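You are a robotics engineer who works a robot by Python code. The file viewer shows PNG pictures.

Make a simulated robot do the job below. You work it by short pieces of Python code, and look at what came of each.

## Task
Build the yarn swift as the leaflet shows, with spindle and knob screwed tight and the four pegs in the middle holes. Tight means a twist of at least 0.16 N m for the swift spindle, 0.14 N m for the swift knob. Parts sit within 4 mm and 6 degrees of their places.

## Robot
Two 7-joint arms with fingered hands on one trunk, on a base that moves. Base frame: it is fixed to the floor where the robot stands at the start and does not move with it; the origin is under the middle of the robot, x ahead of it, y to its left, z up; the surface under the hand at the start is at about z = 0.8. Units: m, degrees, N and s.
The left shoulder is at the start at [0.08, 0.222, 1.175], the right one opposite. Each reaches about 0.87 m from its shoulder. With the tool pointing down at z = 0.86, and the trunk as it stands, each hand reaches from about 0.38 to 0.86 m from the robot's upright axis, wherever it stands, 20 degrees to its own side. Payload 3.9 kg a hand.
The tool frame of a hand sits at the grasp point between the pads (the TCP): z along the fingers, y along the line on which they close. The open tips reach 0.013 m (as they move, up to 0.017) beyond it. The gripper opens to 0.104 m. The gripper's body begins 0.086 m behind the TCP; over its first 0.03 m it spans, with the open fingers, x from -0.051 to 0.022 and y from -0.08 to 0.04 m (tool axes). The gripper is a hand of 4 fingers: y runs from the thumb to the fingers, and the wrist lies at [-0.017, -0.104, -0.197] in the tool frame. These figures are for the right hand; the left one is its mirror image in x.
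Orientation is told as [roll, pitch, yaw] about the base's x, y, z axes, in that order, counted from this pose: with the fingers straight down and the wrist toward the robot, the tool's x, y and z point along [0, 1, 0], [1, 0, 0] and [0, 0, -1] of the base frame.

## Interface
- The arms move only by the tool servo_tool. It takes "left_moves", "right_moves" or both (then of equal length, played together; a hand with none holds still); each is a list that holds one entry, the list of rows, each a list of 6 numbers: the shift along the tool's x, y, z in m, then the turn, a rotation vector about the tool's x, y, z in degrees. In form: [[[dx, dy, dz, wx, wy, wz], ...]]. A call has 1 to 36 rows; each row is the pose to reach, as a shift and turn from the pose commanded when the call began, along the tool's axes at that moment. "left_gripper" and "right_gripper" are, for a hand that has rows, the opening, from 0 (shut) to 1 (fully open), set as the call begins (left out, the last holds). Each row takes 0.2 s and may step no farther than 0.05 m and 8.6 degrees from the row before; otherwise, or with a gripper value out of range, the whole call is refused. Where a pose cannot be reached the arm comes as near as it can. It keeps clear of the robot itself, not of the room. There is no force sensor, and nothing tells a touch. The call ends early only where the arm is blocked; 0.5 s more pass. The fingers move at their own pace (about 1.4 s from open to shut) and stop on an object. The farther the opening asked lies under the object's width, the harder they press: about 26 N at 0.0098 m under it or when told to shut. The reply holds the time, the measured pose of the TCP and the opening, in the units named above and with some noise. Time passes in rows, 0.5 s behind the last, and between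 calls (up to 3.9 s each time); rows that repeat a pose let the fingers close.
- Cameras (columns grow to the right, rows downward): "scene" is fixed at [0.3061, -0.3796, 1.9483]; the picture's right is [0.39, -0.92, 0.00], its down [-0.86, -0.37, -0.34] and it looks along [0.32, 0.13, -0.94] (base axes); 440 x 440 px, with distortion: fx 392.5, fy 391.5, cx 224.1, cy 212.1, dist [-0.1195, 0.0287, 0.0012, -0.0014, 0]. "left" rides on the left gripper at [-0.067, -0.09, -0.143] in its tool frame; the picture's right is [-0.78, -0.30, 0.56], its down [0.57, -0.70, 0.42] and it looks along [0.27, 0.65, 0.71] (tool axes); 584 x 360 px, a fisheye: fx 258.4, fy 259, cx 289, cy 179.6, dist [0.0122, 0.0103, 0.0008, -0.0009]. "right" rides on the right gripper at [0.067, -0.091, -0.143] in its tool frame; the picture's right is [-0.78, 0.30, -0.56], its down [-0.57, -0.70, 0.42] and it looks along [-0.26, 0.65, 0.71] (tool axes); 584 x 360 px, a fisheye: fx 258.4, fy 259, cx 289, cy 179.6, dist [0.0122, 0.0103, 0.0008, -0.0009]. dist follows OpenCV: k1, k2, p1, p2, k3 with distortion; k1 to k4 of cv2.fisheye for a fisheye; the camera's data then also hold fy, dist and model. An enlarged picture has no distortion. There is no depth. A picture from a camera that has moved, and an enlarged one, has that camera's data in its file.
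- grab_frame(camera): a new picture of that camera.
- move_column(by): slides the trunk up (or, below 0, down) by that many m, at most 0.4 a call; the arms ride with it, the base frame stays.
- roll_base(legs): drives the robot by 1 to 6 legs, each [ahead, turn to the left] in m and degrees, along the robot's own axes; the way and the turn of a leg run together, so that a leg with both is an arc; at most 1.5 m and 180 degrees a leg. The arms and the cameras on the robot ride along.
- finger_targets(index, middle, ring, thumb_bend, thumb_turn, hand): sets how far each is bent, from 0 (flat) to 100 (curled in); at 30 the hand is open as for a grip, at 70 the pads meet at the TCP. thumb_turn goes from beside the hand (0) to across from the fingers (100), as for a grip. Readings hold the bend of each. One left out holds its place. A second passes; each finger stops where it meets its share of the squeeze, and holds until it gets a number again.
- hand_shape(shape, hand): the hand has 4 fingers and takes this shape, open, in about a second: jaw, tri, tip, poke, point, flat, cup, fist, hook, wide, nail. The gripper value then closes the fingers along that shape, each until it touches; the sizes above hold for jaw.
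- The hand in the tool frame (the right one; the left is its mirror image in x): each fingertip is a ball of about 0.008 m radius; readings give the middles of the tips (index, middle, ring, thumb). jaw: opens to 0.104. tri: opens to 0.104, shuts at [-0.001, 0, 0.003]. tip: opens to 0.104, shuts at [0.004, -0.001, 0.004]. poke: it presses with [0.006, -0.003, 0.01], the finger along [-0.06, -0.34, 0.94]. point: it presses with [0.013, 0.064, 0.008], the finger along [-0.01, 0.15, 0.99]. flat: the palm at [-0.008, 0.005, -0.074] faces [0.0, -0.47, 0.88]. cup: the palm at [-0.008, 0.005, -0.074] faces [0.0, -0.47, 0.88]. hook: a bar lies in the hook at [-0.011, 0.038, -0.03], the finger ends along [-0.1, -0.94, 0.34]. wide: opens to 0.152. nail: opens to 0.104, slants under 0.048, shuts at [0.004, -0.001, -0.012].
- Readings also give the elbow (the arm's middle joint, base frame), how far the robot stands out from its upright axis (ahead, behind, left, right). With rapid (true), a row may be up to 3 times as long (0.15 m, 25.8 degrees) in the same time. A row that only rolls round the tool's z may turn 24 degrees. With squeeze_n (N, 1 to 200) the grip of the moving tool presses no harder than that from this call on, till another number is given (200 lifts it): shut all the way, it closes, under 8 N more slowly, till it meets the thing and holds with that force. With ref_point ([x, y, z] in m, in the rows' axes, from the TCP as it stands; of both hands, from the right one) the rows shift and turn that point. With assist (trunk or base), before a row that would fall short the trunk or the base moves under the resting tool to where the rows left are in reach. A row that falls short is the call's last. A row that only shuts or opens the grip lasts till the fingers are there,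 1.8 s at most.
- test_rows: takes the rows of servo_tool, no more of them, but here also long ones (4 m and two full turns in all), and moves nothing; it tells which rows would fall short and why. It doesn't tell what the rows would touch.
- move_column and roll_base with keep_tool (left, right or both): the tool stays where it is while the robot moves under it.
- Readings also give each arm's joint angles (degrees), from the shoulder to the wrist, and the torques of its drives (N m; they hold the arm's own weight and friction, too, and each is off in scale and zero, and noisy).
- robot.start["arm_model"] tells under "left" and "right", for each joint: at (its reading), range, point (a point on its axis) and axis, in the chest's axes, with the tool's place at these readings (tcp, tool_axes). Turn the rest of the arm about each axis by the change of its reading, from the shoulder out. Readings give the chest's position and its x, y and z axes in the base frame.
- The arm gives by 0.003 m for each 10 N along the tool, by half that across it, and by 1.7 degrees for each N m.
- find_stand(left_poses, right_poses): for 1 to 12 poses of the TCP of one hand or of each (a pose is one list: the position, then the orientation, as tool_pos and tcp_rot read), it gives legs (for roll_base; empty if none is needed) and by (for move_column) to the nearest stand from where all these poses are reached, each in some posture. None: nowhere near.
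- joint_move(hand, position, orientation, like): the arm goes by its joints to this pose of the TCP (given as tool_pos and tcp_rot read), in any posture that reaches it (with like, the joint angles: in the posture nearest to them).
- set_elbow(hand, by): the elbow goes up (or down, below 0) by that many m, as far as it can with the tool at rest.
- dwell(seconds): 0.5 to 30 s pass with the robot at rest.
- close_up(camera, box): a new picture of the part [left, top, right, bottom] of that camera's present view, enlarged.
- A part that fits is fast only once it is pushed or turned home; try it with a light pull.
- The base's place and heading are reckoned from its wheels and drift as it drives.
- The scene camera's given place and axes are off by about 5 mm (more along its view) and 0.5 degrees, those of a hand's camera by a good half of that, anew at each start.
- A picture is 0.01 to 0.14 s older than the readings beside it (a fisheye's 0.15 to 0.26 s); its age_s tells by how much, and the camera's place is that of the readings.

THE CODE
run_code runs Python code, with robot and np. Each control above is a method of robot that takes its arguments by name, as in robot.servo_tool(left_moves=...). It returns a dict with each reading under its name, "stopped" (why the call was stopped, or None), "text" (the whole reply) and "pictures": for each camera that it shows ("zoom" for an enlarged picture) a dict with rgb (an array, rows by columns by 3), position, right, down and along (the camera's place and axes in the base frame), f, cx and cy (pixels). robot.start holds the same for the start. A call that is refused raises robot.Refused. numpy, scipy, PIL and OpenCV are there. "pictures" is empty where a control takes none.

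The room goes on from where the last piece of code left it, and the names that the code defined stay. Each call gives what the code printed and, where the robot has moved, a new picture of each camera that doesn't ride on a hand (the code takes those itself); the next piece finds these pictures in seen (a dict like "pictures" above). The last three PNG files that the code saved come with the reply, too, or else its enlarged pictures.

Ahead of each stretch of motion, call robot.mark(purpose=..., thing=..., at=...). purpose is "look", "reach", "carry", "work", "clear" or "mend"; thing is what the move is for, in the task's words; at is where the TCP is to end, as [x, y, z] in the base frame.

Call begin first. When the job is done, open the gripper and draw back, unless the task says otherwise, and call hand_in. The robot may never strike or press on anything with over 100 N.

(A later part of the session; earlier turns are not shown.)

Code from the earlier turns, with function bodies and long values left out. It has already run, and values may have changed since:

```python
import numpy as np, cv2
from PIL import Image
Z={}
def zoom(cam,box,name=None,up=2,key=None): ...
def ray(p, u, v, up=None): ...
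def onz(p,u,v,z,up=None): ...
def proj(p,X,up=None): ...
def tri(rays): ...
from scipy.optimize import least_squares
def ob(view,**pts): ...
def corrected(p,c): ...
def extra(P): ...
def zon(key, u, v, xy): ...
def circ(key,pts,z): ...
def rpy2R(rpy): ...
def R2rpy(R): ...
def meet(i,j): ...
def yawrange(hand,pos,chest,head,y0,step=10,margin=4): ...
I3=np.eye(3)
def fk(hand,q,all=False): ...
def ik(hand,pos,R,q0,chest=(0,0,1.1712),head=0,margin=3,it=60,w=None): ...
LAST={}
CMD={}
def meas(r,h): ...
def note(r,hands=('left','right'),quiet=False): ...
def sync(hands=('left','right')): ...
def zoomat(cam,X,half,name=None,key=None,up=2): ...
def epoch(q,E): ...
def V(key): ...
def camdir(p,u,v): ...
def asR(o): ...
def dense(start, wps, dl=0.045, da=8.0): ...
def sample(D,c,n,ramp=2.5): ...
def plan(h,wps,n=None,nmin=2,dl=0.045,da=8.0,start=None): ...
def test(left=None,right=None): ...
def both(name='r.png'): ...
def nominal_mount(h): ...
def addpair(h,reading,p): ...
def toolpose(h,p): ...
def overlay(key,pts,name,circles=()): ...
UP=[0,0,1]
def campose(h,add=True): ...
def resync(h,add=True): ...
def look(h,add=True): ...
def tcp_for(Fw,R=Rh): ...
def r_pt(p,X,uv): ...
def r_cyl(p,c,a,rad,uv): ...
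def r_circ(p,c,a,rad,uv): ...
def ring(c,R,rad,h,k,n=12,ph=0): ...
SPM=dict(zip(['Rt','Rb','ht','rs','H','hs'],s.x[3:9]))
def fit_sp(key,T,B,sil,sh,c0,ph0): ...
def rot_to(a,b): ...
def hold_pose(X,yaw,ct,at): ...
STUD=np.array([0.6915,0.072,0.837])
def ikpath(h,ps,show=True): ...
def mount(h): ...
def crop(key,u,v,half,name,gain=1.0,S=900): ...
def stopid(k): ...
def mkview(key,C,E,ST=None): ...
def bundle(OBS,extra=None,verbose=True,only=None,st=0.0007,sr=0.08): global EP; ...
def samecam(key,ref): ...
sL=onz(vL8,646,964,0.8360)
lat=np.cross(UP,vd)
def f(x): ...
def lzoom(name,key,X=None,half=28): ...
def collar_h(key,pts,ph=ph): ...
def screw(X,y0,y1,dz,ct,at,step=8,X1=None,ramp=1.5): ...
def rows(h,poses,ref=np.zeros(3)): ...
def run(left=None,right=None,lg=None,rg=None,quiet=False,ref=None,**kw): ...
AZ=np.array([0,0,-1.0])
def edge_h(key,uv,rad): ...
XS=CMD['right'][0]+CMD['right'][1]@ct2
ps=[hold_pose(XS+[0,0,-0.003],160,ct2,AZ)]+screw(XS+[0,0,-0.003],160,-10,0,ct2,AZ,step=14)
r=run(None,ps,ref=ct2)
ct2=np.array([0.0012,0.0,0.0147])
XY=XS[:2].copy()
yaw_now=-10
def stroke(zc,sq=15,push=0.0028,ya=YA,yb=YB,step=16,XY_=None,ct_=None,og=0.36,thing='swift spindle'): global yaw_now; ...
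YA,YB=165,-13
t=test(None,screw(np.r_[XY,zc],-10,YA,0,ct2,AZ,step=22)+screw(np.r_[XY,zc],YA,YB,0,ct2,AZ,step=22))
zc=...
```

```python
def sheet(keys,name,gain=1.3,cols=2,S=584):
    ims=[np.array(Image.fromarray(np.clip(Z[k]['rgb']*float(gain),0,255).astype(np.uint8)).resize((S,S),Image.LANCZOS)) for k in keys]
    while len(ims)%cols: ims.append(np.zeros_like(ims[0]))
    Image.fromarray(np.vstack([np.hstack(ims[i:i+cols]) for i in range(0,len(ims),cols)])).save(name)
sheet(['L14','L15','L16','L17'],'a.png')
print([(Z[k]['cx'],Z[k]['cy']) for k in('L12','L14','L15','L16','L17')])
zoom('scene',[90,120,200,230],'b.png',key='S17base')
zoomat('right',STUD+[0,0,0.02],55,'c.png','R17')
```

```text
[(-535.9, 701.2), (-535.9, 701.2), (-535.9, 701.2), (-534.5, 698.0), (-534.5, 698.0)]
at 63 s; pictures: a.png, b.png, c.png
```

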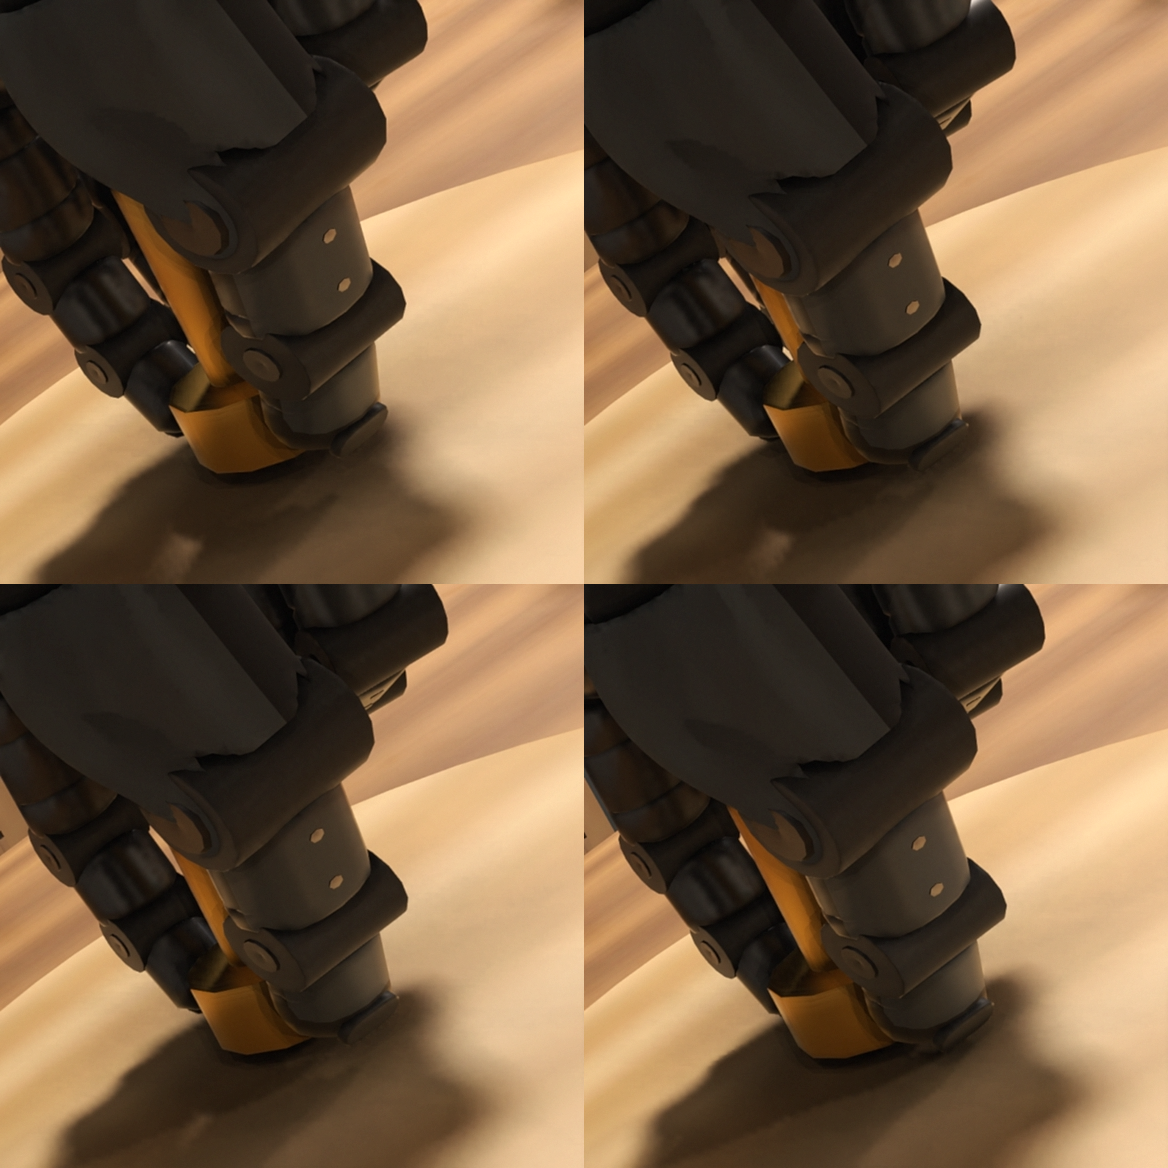

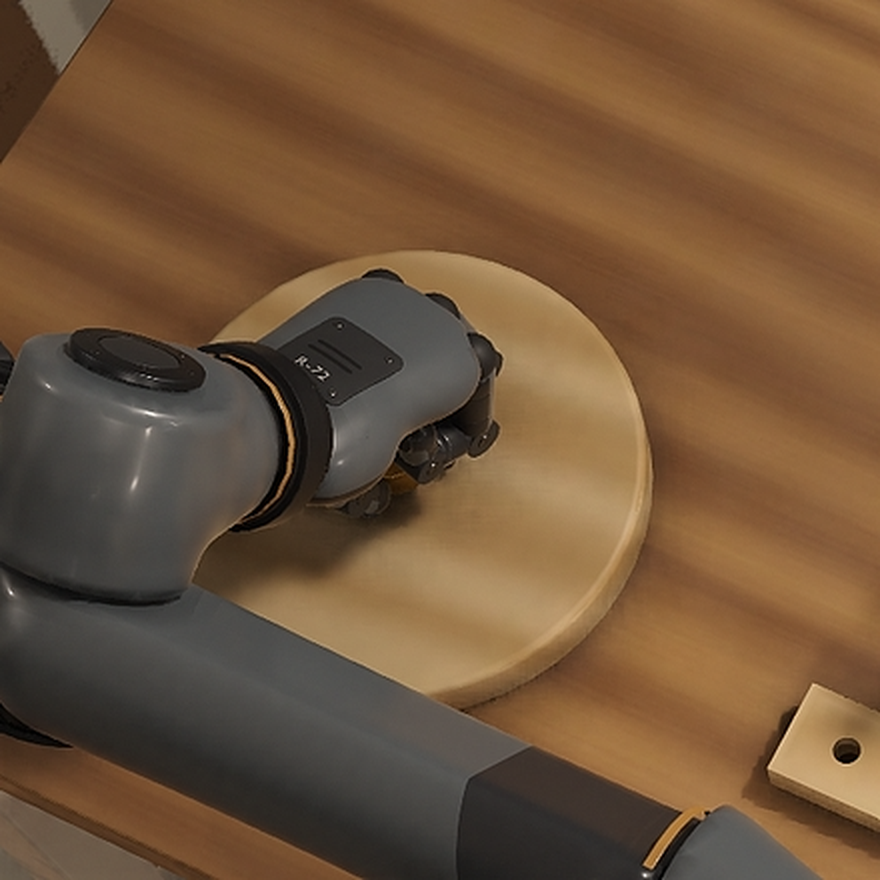

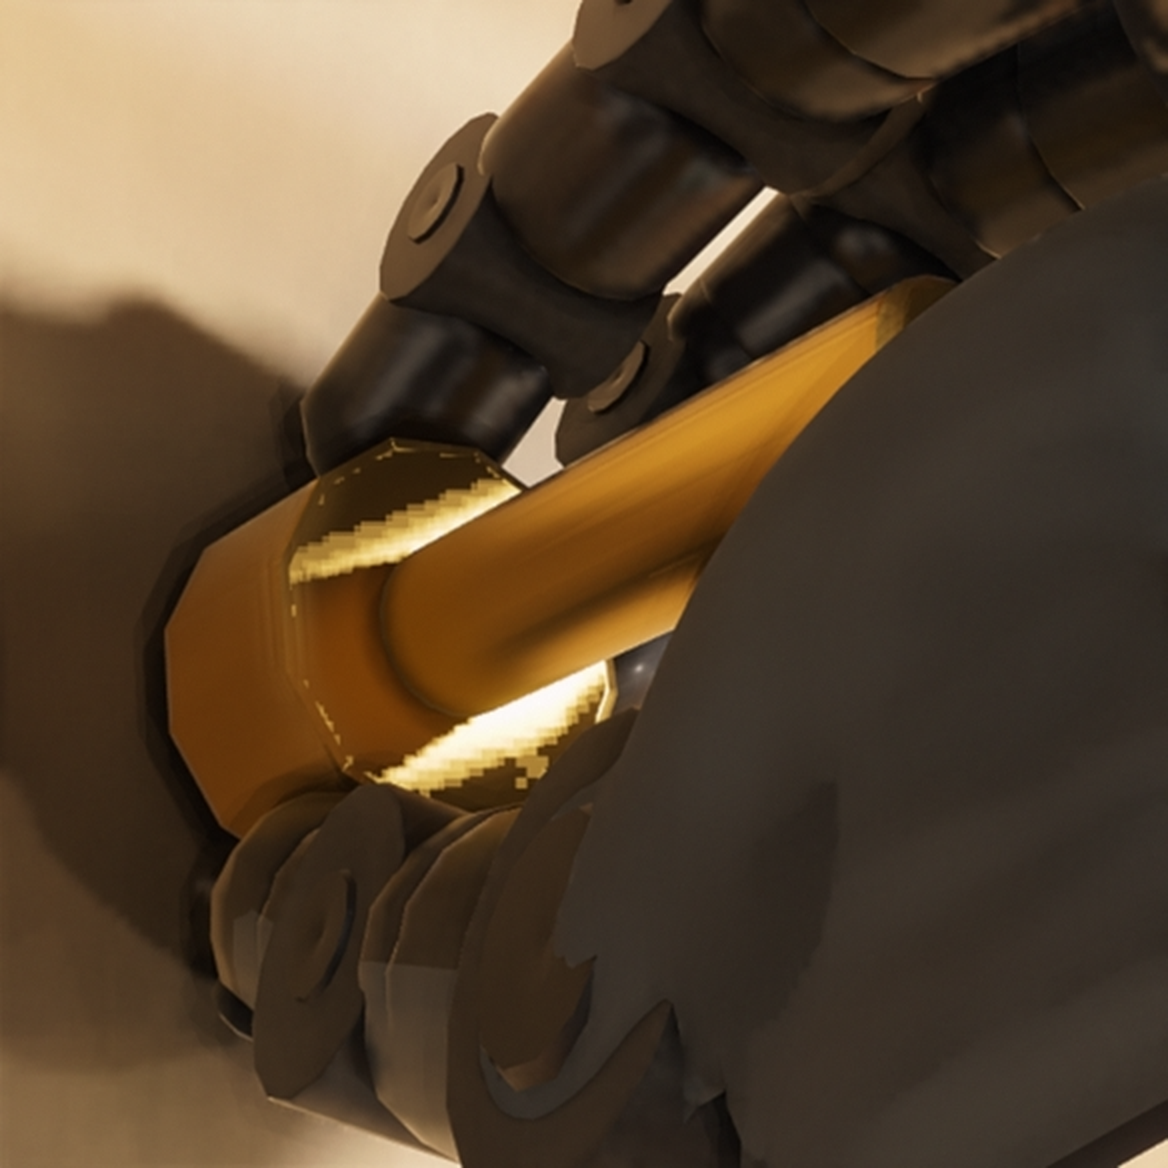

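```python
def collar_fit(key,B,T):
    v=samecam(key,'L8')
    def f(x):
        cc=sL+x[0]*lat+[0,0,x[1]]
        return np.concatenate([r_pt(v,ring(cc,I3,SPM['Rb'],0.0003,k,ph=x[2]),uv) for k,uv in enumerate(B)]+[r_pt(v,ring(cc,I3,0.0138,0.0156,k,ph=x[2]),uv) for k,uv in enumerate(T)])
    s=least_squares(f,[0,-0.006,1.4],x_scale=[0.001,0.001,0.05]); return np.round([s.x[0]*1000,s.x[1]*1000,np.degrees(s.x[2]),np.std(s.fun)],2)
print('L12',collar_fit('L12',[(421,939),(472,942),(553,923)],[(355,816),(410,816)]))
print('L14',collar_fit('L14',[(402,928),(436,946),(505,942)],[(340,811),(372,825)]))
print('L15',collar_fit('L15',[(420,927),(463,943),(538,934)],[(358,808),(398,819)]))
print('L16',collar_fit('L16',[(444,929),(494,940),(573,927)],[(381,809),(430,817)]))
print('L17',collar_fit('L17',[(428,924),(458,947),(523,947)],[(366,807),(394,825),(458,822)]))
print('stud base in L8',[edge_h('L8',uv,0.004) for uv in[(700,1080),(675,1088)]])
def ortho(key,c,z,half=0.11,n=440):
    p=V(key); g=np.linspace(-half,half,n); X=np.stack(np.meshgrid(g,g),-1); W=np.c_[c[0]-X[...,1].ravel(),c[1]-X[...,0].ravel(),np.full(n*n,z)]
    d=W-p['position']; u=(d@p['right'])/(d@p['along'])*p['f']+p['cx']; v=(d@p['down'])/(d@p['along'])*p['f']+p['cy']
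    return cv2.remap(p['rgb'],u.reshape(n,n).astype(np.float32),v.reshape(n,n).astype(np.float32),cv2.INTER_LINEAR)
cS=onz(V('S7base'),392,453,0.836)
o0=ortho('S0base',onz(V('S0base'),429,400,0.836),0.8255);o1=ortho('S7base',cS,0.8255); o2=ortho('S17base',cS,0.8255)
def enh(o): 
    g=o[...,2].astype(float); return np.clip((g-60)*3.5,0,255).astype(np.uint8)
Image.fromarray(np.hstack([enh(o0),enh(o1),enh(o2)])).save('a.png')
```

```text
L12 [ 0.14 -6.08 84.17  0.25]
L14 [ 0.46 -6.57 66.88  0.16]
L15 [-0.96 -6.72 72.35  0.21]
L16 [-0.93 -7.77 78.02  0.17]
L17 [-0.09 -8.43 62.64  0.17]
stud base in L8 [np.float64(-10.638873632597633), np.float64(-10.554196862691988)]
at 63 s; pictures: a.png
```

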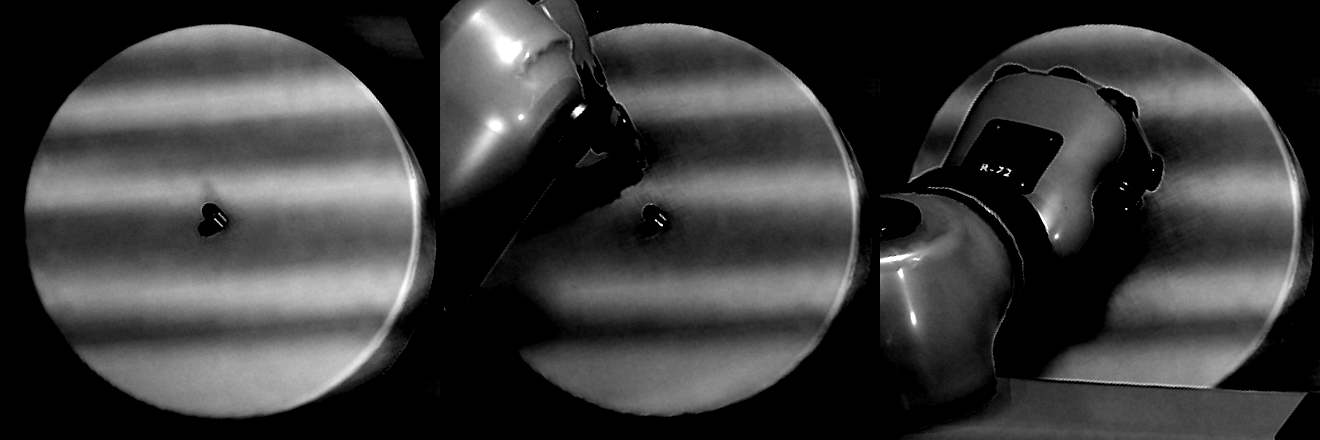

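```python
XY=XY+[-0.0005,-0.0003]; zc=0.8296-0.0025+0.0005
def screw(X,y0,y1,dz,ct,at,step=8,X1=None,ramp=2.5):
    n=2
    while True:
        k=np.arange(n)+0.5; v=np.minimum(1,np.minimum(k,n-k)/ramp)
        if v.max()/v.sum()*abs(y1-y0)<=step: break
        n+=1
    t=np.cumsum(v)/v.sum(); X=np.array(X); dX=np.zeros(3) if X1 is None else np.array(X1)-X
    return [hold_pose(X+dX*min(1,4*s)+[0,0,dz*s],y0+(y1-y0)*s,ct,at) for s in t]
LBOX=[404,65,484,145]
for i in range(3):
    if stroke(zc,ya=YA,yb=YB,step=13,push=0.0025) is None: break
    look('right'); zc-=0.0006
    k='L%d'%(18+i); lzoom(None,k,STUD+[0,0,0.015],40); crop(k,480,860,160,'abc'[i]+'.png',gain=2.0,S=640)
```

```text
t 72.3 stopped None
  right [0.6897, 0.0705, 0.8404] [0.2, -0.1, -13.0] w 0.0199 elbow [0.5038, -0.2597, 1.0315] q [56.6, 21.9, -77.0, 101.4, 22.4, -94.6, 101.2] tq [15.0, 0.66, 7.6, 3.93, -1.32, -0.14, 0.17]
[[0.0078, 0.0181, 0.0045], [-0.0108, 0.0141, 0.0029], [-0.0303, -0.0049, -0.0642], [0.0, -0.0185, 0.001]]
right cam-derived [0.6904 0.07   0.8405] [  0.2309   0.0466 -12.8839] minus cmd [-0.6841 -2.2766  0.6571] [ 0.2355 -0.0063  0.116 ]
t 80.9 stopped None
  right [0.691, 0.0704, 0.8403] [0.1, 0.1, -13.0] w 0.0182 elbow [0.5107, -0.2622, 1.0441] q [59.5, 23.0, -79.5, 101.8, 25.2, -93.4, 103.7] tq [14.64, 0.28, 7.69, 3.2, -1.26, -0.06, 0.23]
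[[0.0081, 0.018, 0.0041], [-0.0112, 0.0141, 0.0032], [-0.0303, -0.0049, -0.0643], [-0.0001, -0.0176, 0.0027]]
right cam-derived [0.6901 0.0705 0.8408] [  0.0911   0.0585 -13.0305] minus cmd [-1.0095 -1.7989  1.6007] [ 0.102   0.0365 -0.0305]
t 90.4 stopped None
  right [0.6918, 0.0711, 0.8395] [0.4, 0.1, -12.9] w 0.0189 elbow [0.5189, -0.2632, 1.0623] q [63.6, 24.5, -82.8, 102.6, 28.9, -91.5, 107.0] tq [14.27, 1.74, 6.86, 3.33, -0.67, -0.41, 0.09]
[[0.0074, 0.0172, 0.004], [-0.0118, 0.0143, 0.0029], [-0.0306, -0.0045, -0.0642], [-0.0002, -0.0172, 0.002]]
right cam-derived [0.6909 0.0706 0.8409] [  0.3192   0.2233 -12.9345] minus cmd [-0.1414 -1.6276  2.2754] [0.3611 0.146  0.0649]
at 90 s; pictures: scene, a.png, b.png, c.png
```

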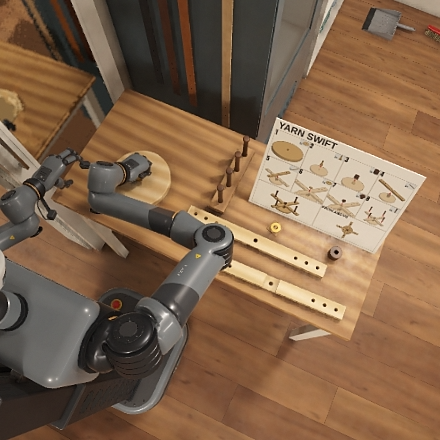

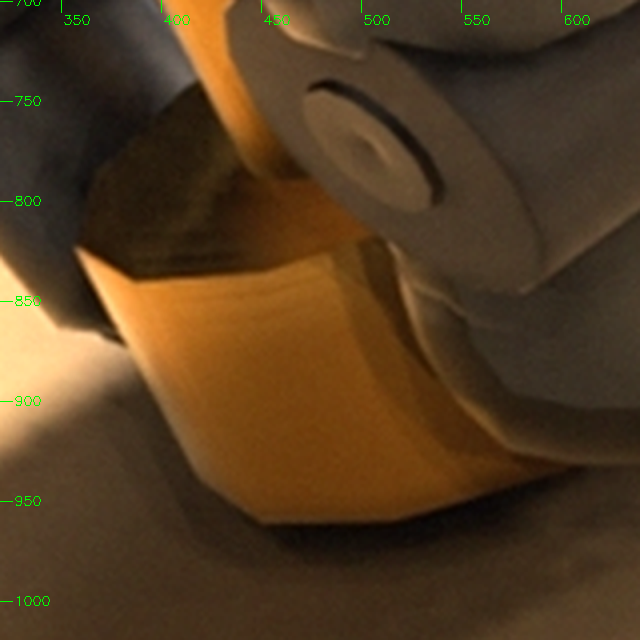

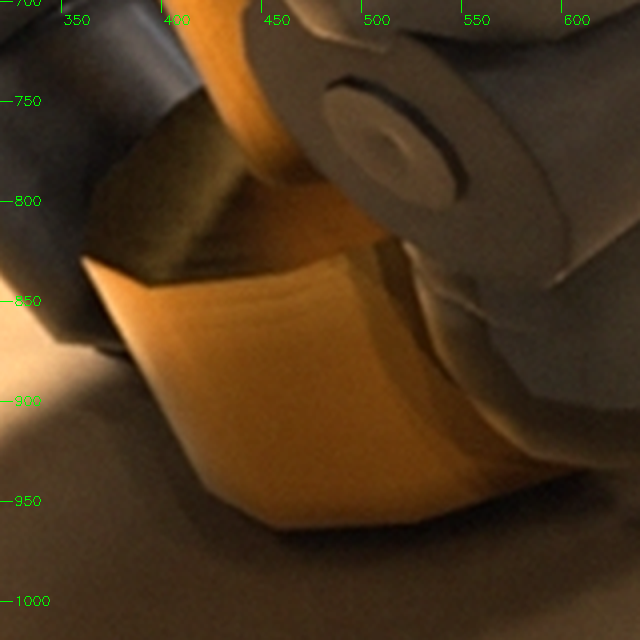

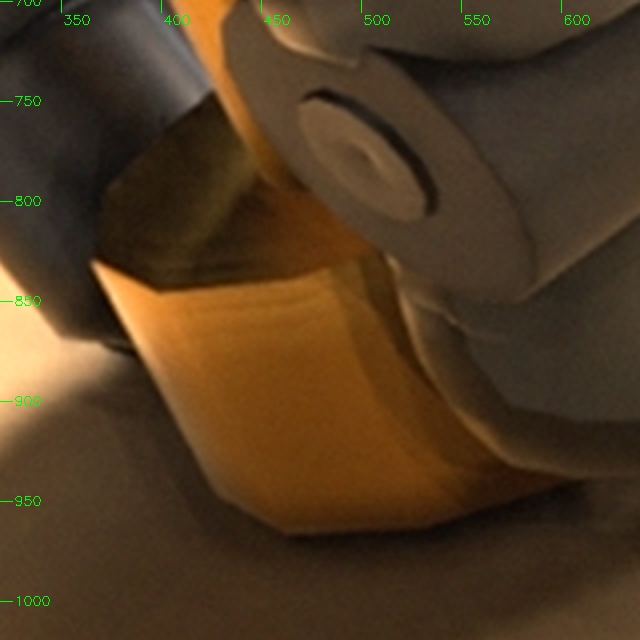

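```python
print('L18',collar_fit('L18',[(419,938),(451,960),(517,959)],[(357,822),(386,839),(452,834)]))
print('L19',collar_fit('L19',[(423,943),(457,963),(524,960)],[(361,827),(393,842),(460,835)]))
print('L20',collar_fit('L20',[(428,946),(462,965),(531,962)],[(365,829),(398,845),(465,838)]))
zoom('scene',[90,120,200,230],None,key='S20base')
Image.fromarray(np.hstack([enh(o1),enh(o2),enh(ortho('S20base',cS,0.8255))])).save('a.png')
```

```text
L18 [-0.38 -8.92 64.22  0.18]
L19 [-0.49 -9.33 66.25  0.17]
L20 [-0.73 -9.81 66.62  0.17]
at 90 s; pictures: a.png
```

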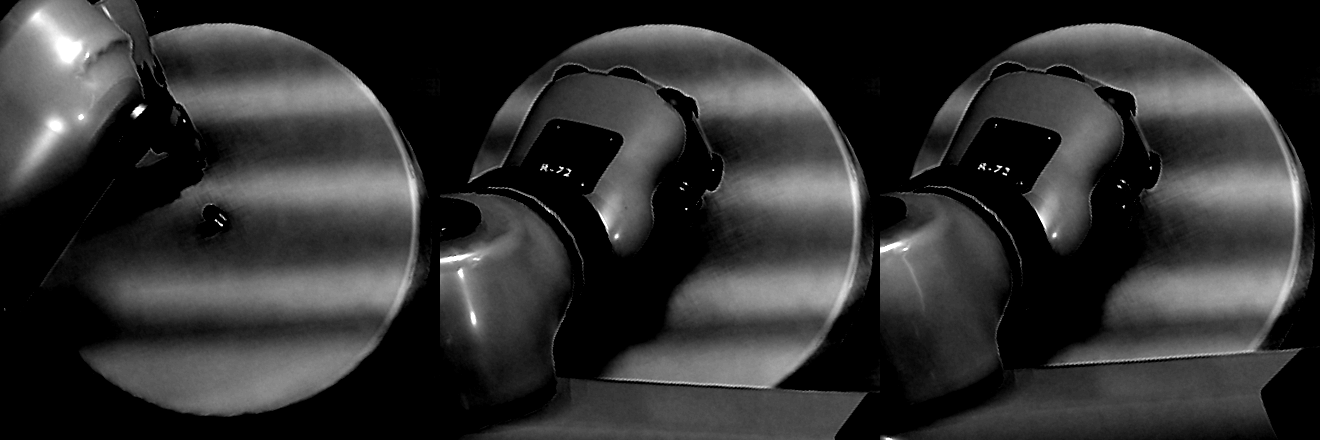

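```python
zc=0.8296-0.0039+0.0007
stroke(zc,ya=YA,yb=YB,step=13,push=0.0025); look('right')
lzoom(None,'L21',STUD+[0,0,0.015],40); crop('L21',480,860,160,'b.png',gain=2.0,S=640)
zoom('scene',[90,120,200,230],None,key='S21base')
Image.fromarray(np.hstack([enh(o1),enh(ortho('S20base',cS,0.8255)),enh(ortho('S21base',cS,0.8255))])).save('a.png')
```

```text
t 100.0 stopped None
  right [0.6935, 0.0698, 0.8384] [0.5, -0.1, -13.4] w 0.0032 elbow [0.5227, -0.2656, 1.07] q [65.1, 25.1, -84.4, 102.9, 29.9, -90.8, 108.8] tq [15.92, -0.73, 8.21, 4.31, -1.06, 0.01, 0.19]
[[0.007, 0.0042, 0.0035], [-0.0113, 0.003, 0.0018], [-0.03, -0.0044, -0.0638], [0.0011, -0.0052, 0.0001]]
right cam-derived [0.6928 0.0686 0.8384] [  0.4532  -0.1627 -13.4276] minus cmd [ 1.7444 -3.6537 -0.1665] [ 0.404 -0.262 -0.427]
at 100 s; pictures: scene, b.png, a.png
```

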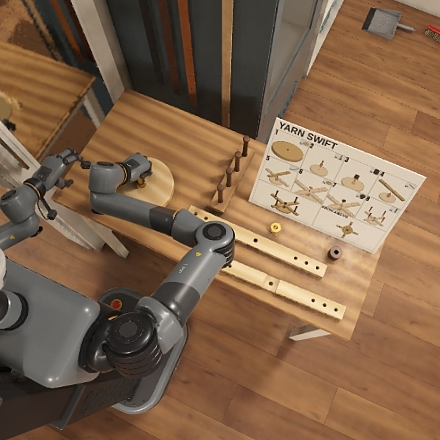

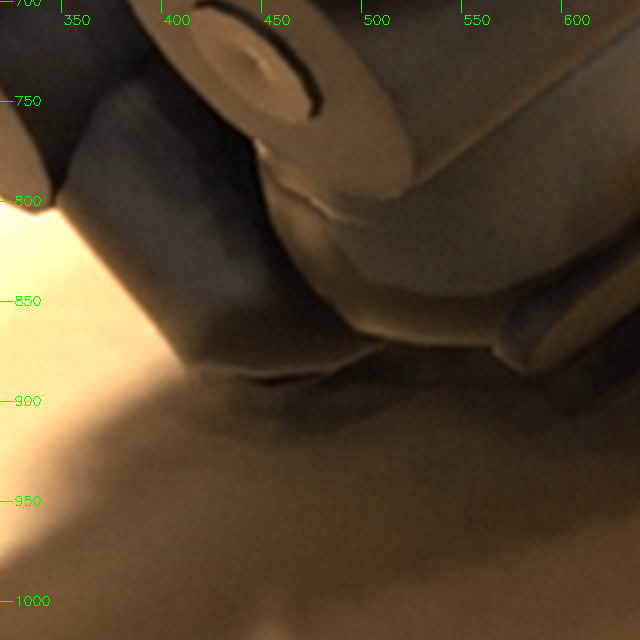

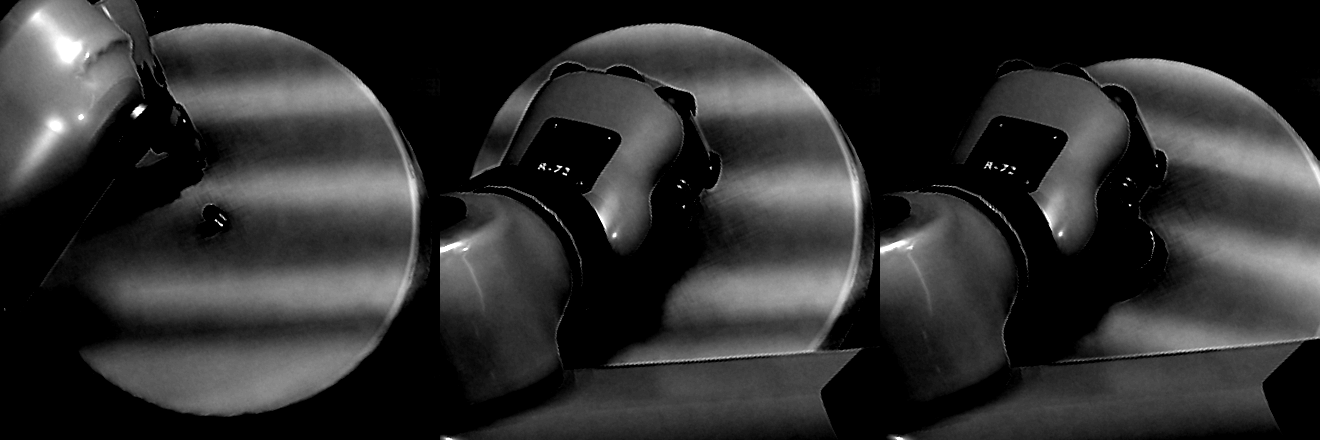

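```python
zoom('scene',[110,145,184,219],'a.png',key='S21')
lzoom('b.png','L21b',STUD+[-0.01,-0.01,0.025],55)
both()
print(LAST['right_bend'])
```

```text
[71.0, 72.0, 100.0, 68.0, 100.0]
at 100 s; pictures: a.png, b.png, r.png
```

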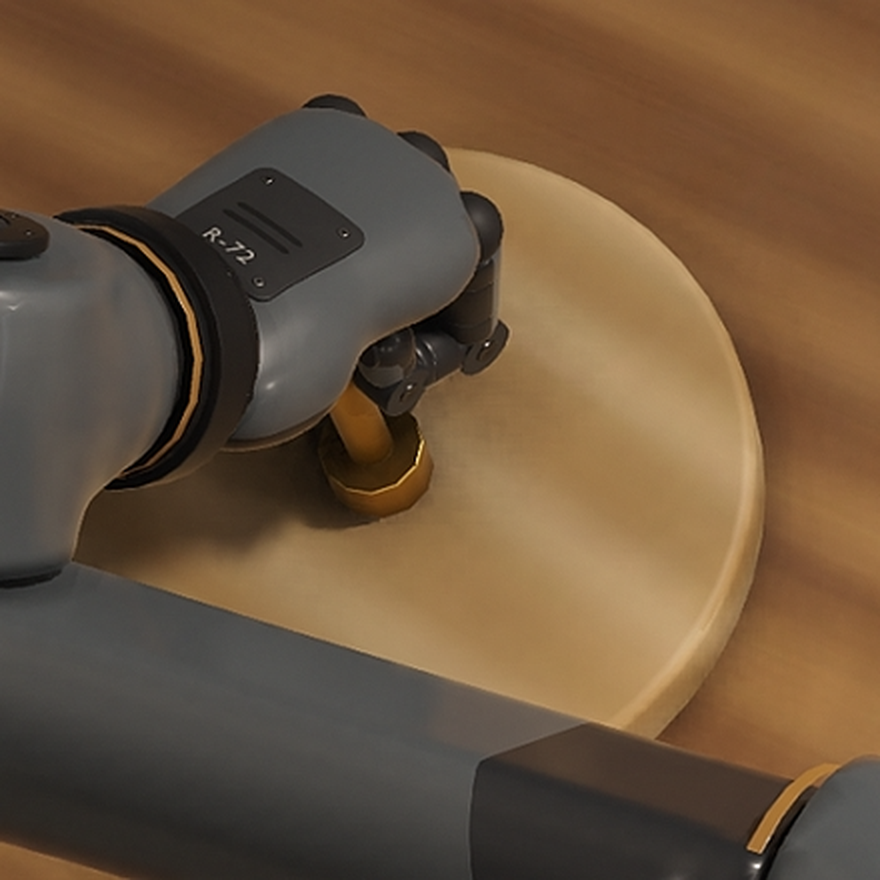

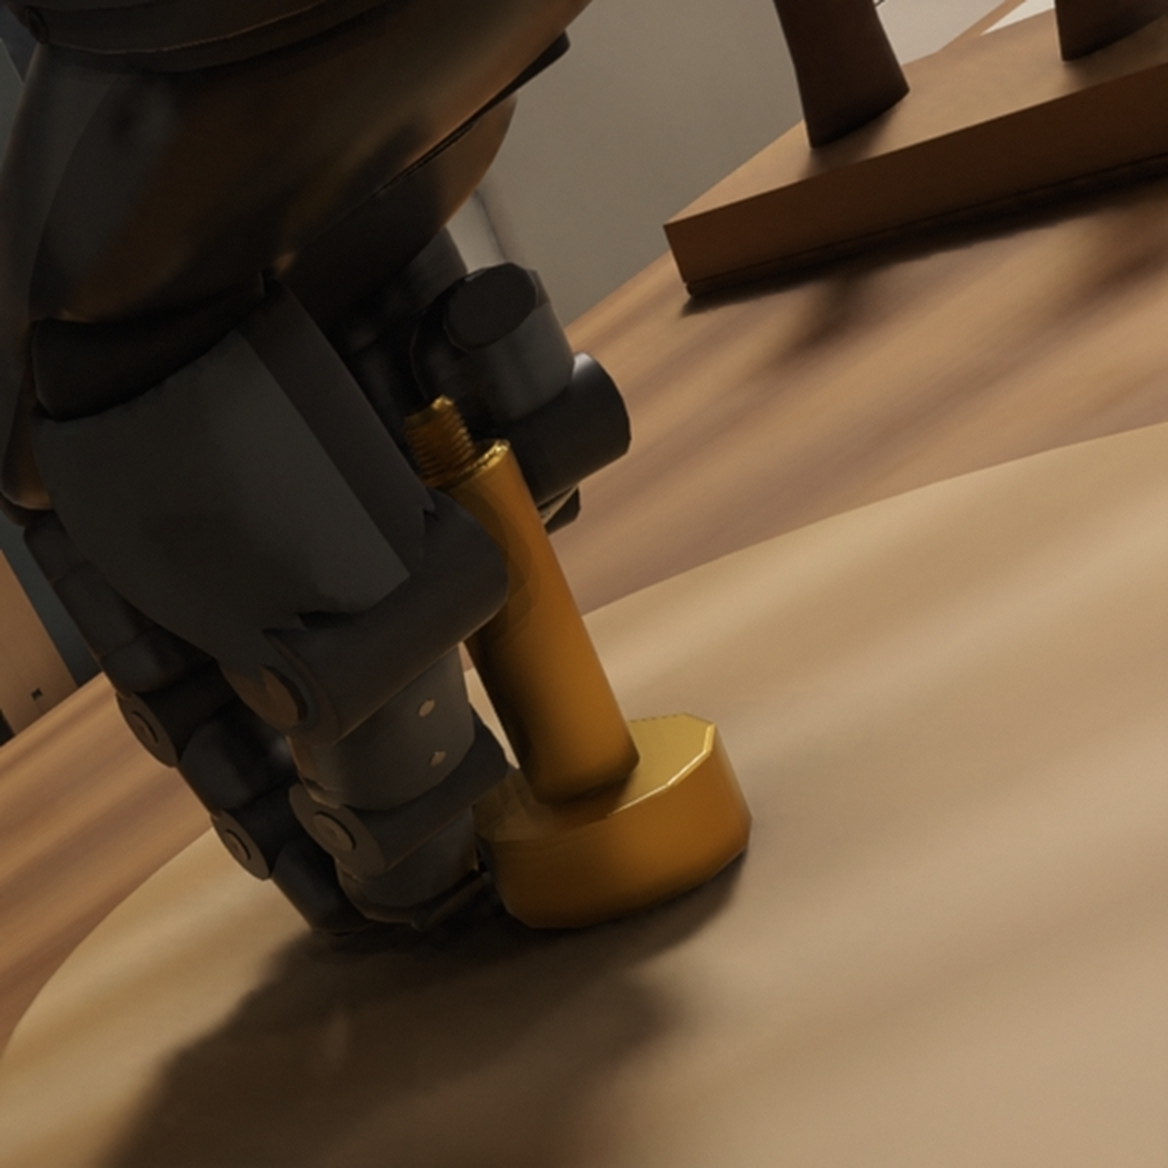

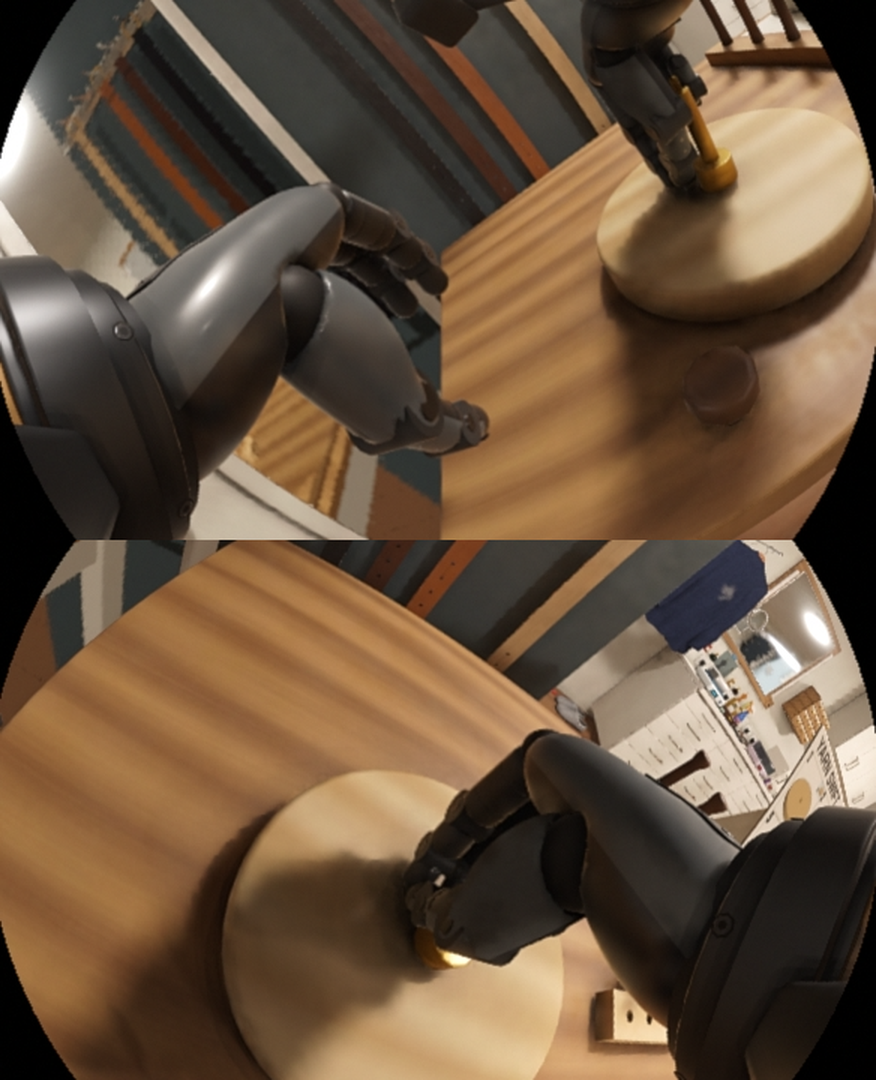

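```python
cn=circ('S21',[(415,413),(424,441),(416,464),(397,484),(372,493),(345,488),(325,470)],0.8412); print('collar scene',cn,'old stud scene',cS)
dn=circ('S21',[(470,148),(560,178),(660,240),(727,335),(752,440),(738,540),(680,655)],0.8252); print('disc',dn)
do=circ('S7base',[(470,253),(560,293),(622,370),(639,450),(600,580),(500,665),(380,694),(260,672),(170,580),(150,480)],0.8252); print('disc old',do)
vL=samecam('L21b','L8')
def f(x):
    cc=np.r_[x,0.8254]
    return np.array(sum([r_cyl(vL,cc,np.array(UP),0.0059,uv) for uv in[(512,452),(575,600),(636,750),(470,660),(525,775)]],[])+r_pt(vL,cc+[0,0,0.0746],(427,408))+list((x-cn[0]-(sL-cS)[:2])/0.001*0.2))
s=least_squares(f,cn[0],x_scale=0.001); print('left view',s.x,'shift',s.x-sL[:2],s.fun,'scene shift',cn[0]-cS[:2],dn[0]-do[0])
print('collar bottom rel. old stud top',[ (lambda o,d:0)(0,0)]); 
def edge_h2(v,uv,c,rad):
    o,d=ray(v,*uv); e=o[:2]-c[:2]; A=d[:2]@d[:2];B=2*e@d[:2];C=e@e-rad**2
    t=(-B-np.sqrt(B*B-4*A*C))/(2*A); return (o+d*t)[2]
print([edge_h2(vL,uv,s.x,0.0135)-sL[2] for uv in[(600,922),(655,905)]])
```

```text
collar scene (array([0.6731, 0.0546]), np.float64(0.014104542089937111), np.float64(0.0002043388159741617)) old stud scene [0.6901 0.0744 0.836 ]
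disc (array([0.6737, 0.0534]), np.float64(0.0977298016206028), np.float64(0.0004067593453263238))
disc old (array([0.6895, 0.0754]), np.float64(0.09952547967948558), np.float64(0.0007480594367187835))
left view [0.6731 0.0556] shift [-0.0164 -0.0203] [ 0.0045  0.0818 -0.0972  0.2255 -0.0513  0.0705  0.1795 -0.1389  0.1234
 -0.104 ] scene shift [-0.017  -0.0198] [-0.0158 -0.022 ]
collar bottom rel. old stud top [0]
[np.float64(-0.011138321204582802), np.float64(-0.01108354872068451)]
at 100 s; pictures: none, as the robot has not moved
```

```python
XY=np.array([0.6742,0.0560]); p0,Rr=CMD['right']
g=hold_pose(np.r_[XY,0.8255+0.001],30,ct2,AZ)
w1=(p0+Rr@np.array([0.002,0,-0.005]),Rr)
ps=[w1,w1]+plan('right',[(hold_pose(np.r_[XY,0.8255+0.006],0,ct2,AZ)),g],start=w1,n=8)
robot.mark(purpose='mend',thing='swift spindle',at=[float(x) for x in g[0]])
r=run(None,ps+[g],rg=0.48); look('right'); print(r['right_fingertips'])
SP=np.array([0.6733,0.055,0.8255])
zoomat('right',SP+[0,0,0.03],55,'b.png','R22'); zoom('scene',[110,145,184,219],'a.png',key='S22')
```

```text
t 102.5 stopped None
  right [0.674, 0.0545, 0.8423] [0.1, 0.0, 29.9] w 0.0503 elbow [0.5088, -0.3441, 1.1133] q [66.8, 42.6, -89.0, 114.7, 30.2, -58.4, 75.0] tq [15.59, 2.05, 8.34, 2.79, -1.08, 0.41, 0.18]
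right cam-derived [0.6747 0.0542 0.8421] [-0.0777 -0.0098 29.853 ] minus cmd [-0.1064 -0.7285  0.9066] [-0.0624 -0.0473 -0.147 ]
[[0.0101, 0.033, 0.0049], [-0.0112, 0.0324, 0.0035], [-0.0296, -0.0074, -0.0548], [-0.0001, -0.0337, 0.0022]]
at 103 s; pictures: scene, b.png, a.png
```

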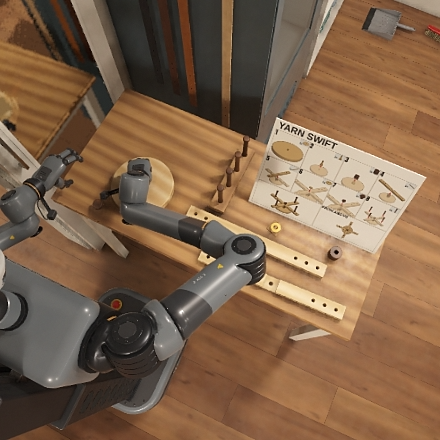

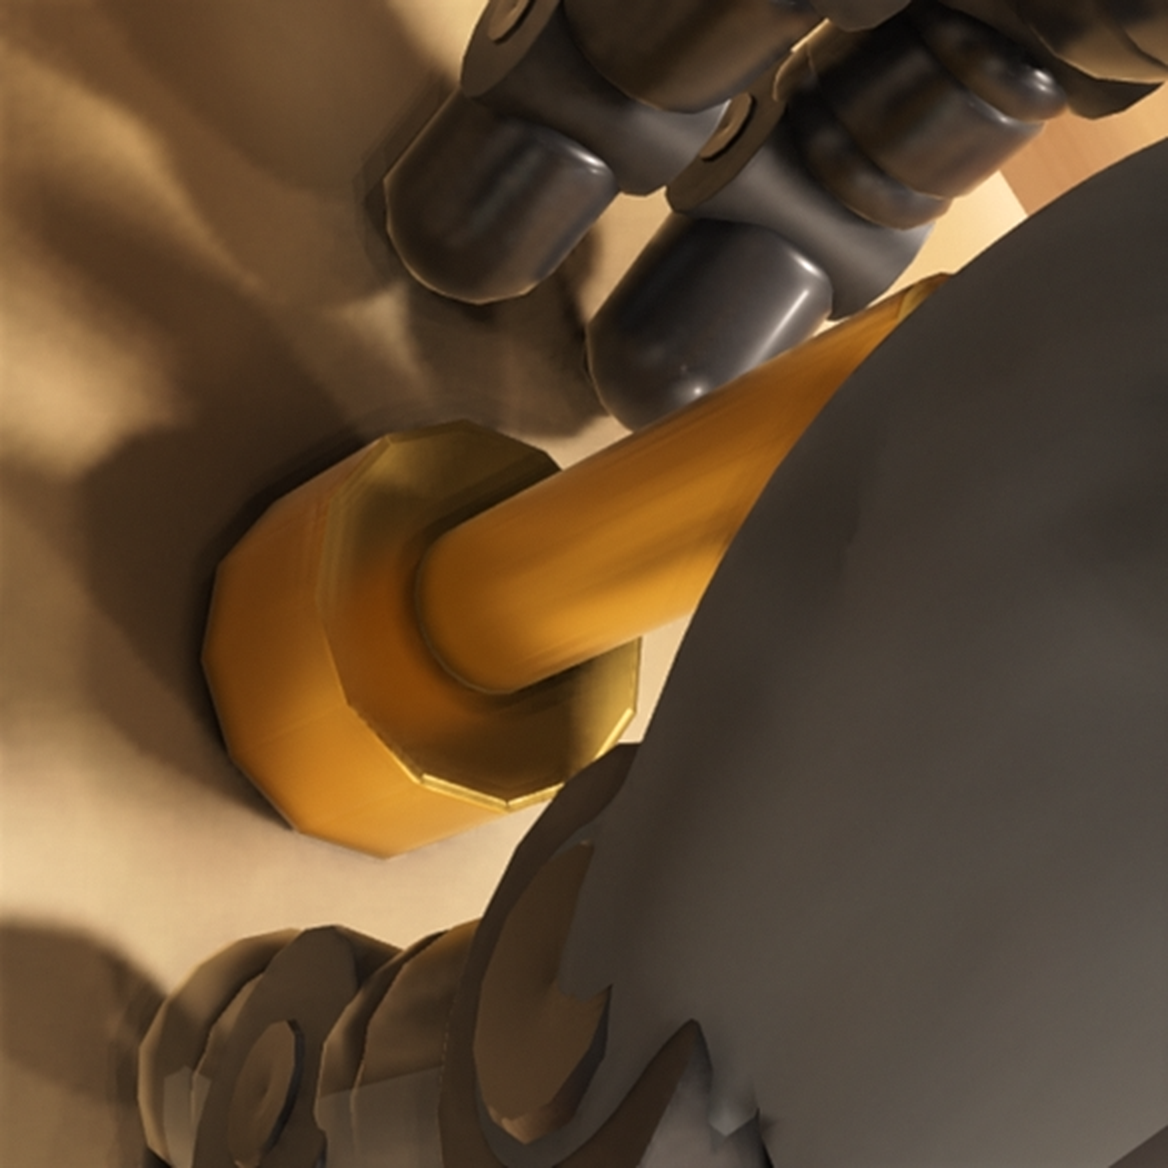

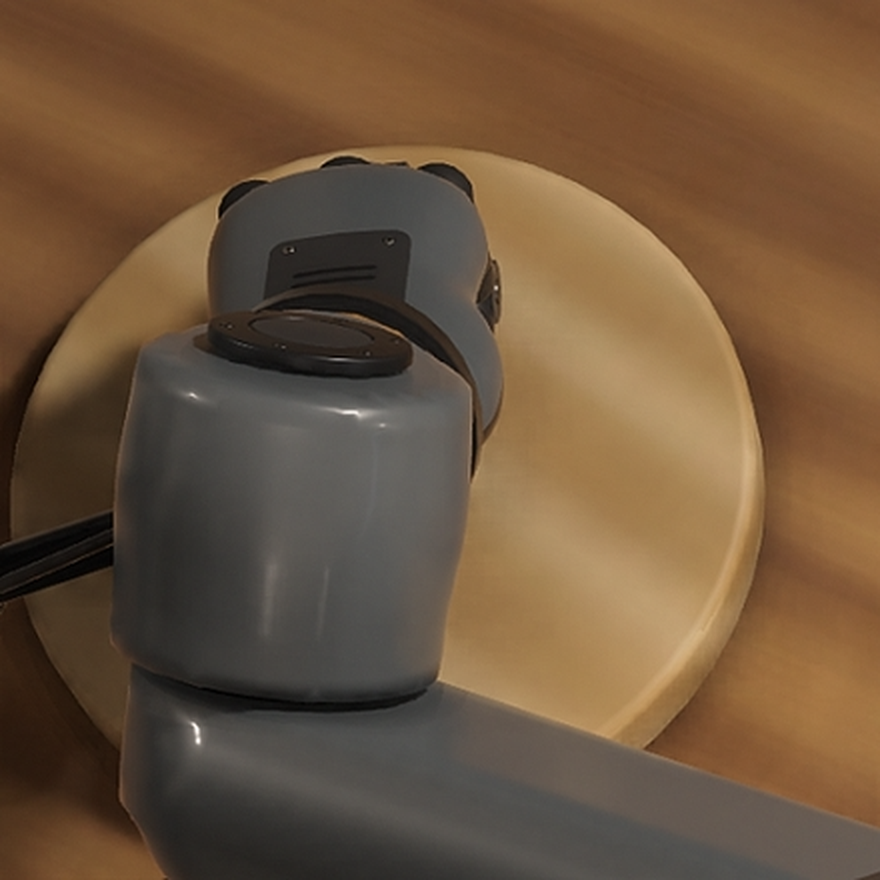

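```python
c22,a22=fit_sp('R22',{-1:(466,421),0:(388,437),4:(420,777),5:(507,806),7:(636,712)},{1:(218,567),2:(203,657),3:(229,752),4:(298,830),5:(386,857)},[(565,468),(740,376),(900,291),(560,672),(690,615)],[],SP,np.radians(60))
pos,R=toolpose('right',Z['R22']); print(c22,a22,R.T@(c22-pos),R.T@a22)
```

```text
fit rms 0.08675406667578862 sd [0.3813 0.0981 0.5612 0.1553 0.5624 0.3161] ph 88.73978386131216
[0.6733 0.0544 0.8278] [-0.008   0.0004  1.    ] [ 0.0008 -0.0011  0.0144] [ 0.0029 -0.0066 -1.    ]
at 103 s; pictures: none, as the robot has not moved
```

```python
robot.mark(purpose='work',thing='swift spindle',at=[float(x) for x in CMD['right'][0]])
r0=run(None,[CMD['right']],rg=0,squeeze_n=26); print(r0['right_fingertips'])
base0=dict(LAST)
Xp=np.r_[XY,0.8265-0.004]
r1=run(None,[hold_pose(Xp+[0,0,0.002],30,ct2,AZ),hold_pose(Xp,30,ct2,AZ)]+[hold_pose(Xp,y,ct2,AZ) for y in(28,25.5,23,20.5,18)],ref=ct2); print(r1['right_fingertips'])
look('right')
def wrench(h,rd,ref):
    q=np.array(rd[h+'_joint angles']); p,R,pts,axs=fk(h,q,True); J=np.vstack([np.cross(axs,p-pts).T,axs.T])
    dt=np.array(rd[h+'_joint torques'])-np.array(ref[h+'_joint torques']); sg=np.array([.6,.6,.4,.4,.1,.1,.03])
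    A=J.T/sg[:,None]; pri=np.diag(1/np.array([5,5,10,.1,.1,1.])); w=np.linalg.lstsq(np.vstack([A,pri]),np.r_[dt/sg,np.zeros(6)],rcond=None)[0]
    return w,np.sqrt(np.diag(np.linalg.inv(A.T@A+pri@pri))),dt,J[:,6]
print(wrench('right',r1,base0))
zoomat('right',SP+[0,0,0.03],55,'b.png','R23'); zoom('scene',[110,145,184,219],None,key='S23')
cN=np.array([0.6731,0.0546]); Image.fromarray(np.hstack([enh(ortho(k,cN,0.8255)) for k in('S21','S22','S23')])).save('a.png')
```

```text
t 104.6 stopped None
  right [0.6743, 0.0547, 0.8418] [0.1, 0.0, 29.8] w 0.0187 elbow [0.5081, -0.3473, 1.1082] q [66.8, 42.5, -89.0, 114.7, 30.1, -58.4, 75.0] tq [15.49, 2.05, 8.53, 3.16, -0.97, 0.25, 0.2]
[[0.0079, 0.0156, 0.0033], [-0.0117, 0.0152, 0.0037], [-0.0303, -0.0071, -0.059], [0.0007, -0.0194, 0.0028]]
t 106.6 stopped None
  right [0.6738, 0.0559, 0.8399] [0.2, -0.3, 18.6] w 0.0167 elbow [0.5107, -0.3298, 1.0983] q [65.4, 39.3, -88.2, 114.2, 27.1, -67.6, 85.5] tq [12.81, 2.37, 5.97, 2.41, -0.17, -0.4, 0.24]
[[0.0079, 0.015, 0.0022], [-0.0117, 0.0152, 0.0037], [-0.03, -0.0051, -0.0642], [-0.0037, -0.0187, 0.0021]]
right cam-derived [0.6735 0.0552 0.8414] [ 0.0855 -0.3366 18.6453] minus cmd [-1.0996  0.3215  4.2373] [ 0.1869 -0.2927  0.6455]
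(array([-1.0656, -1.9647, -4.3644, -0.0277, -0.0393, -0.2302]), array([0.9495, 0.7971, 1.0462, 0.0962, 0.0927, 0.0653]), array([-2.68,  0.32, -2.56, -0.75,  0.8 , -0.65,  0.04]), array([ 0.0015,  0.0374,  0.0103,  0.5734,  0.1965, -0.7954]))
at 107 s; pictures: scene, b.png, a.png
```

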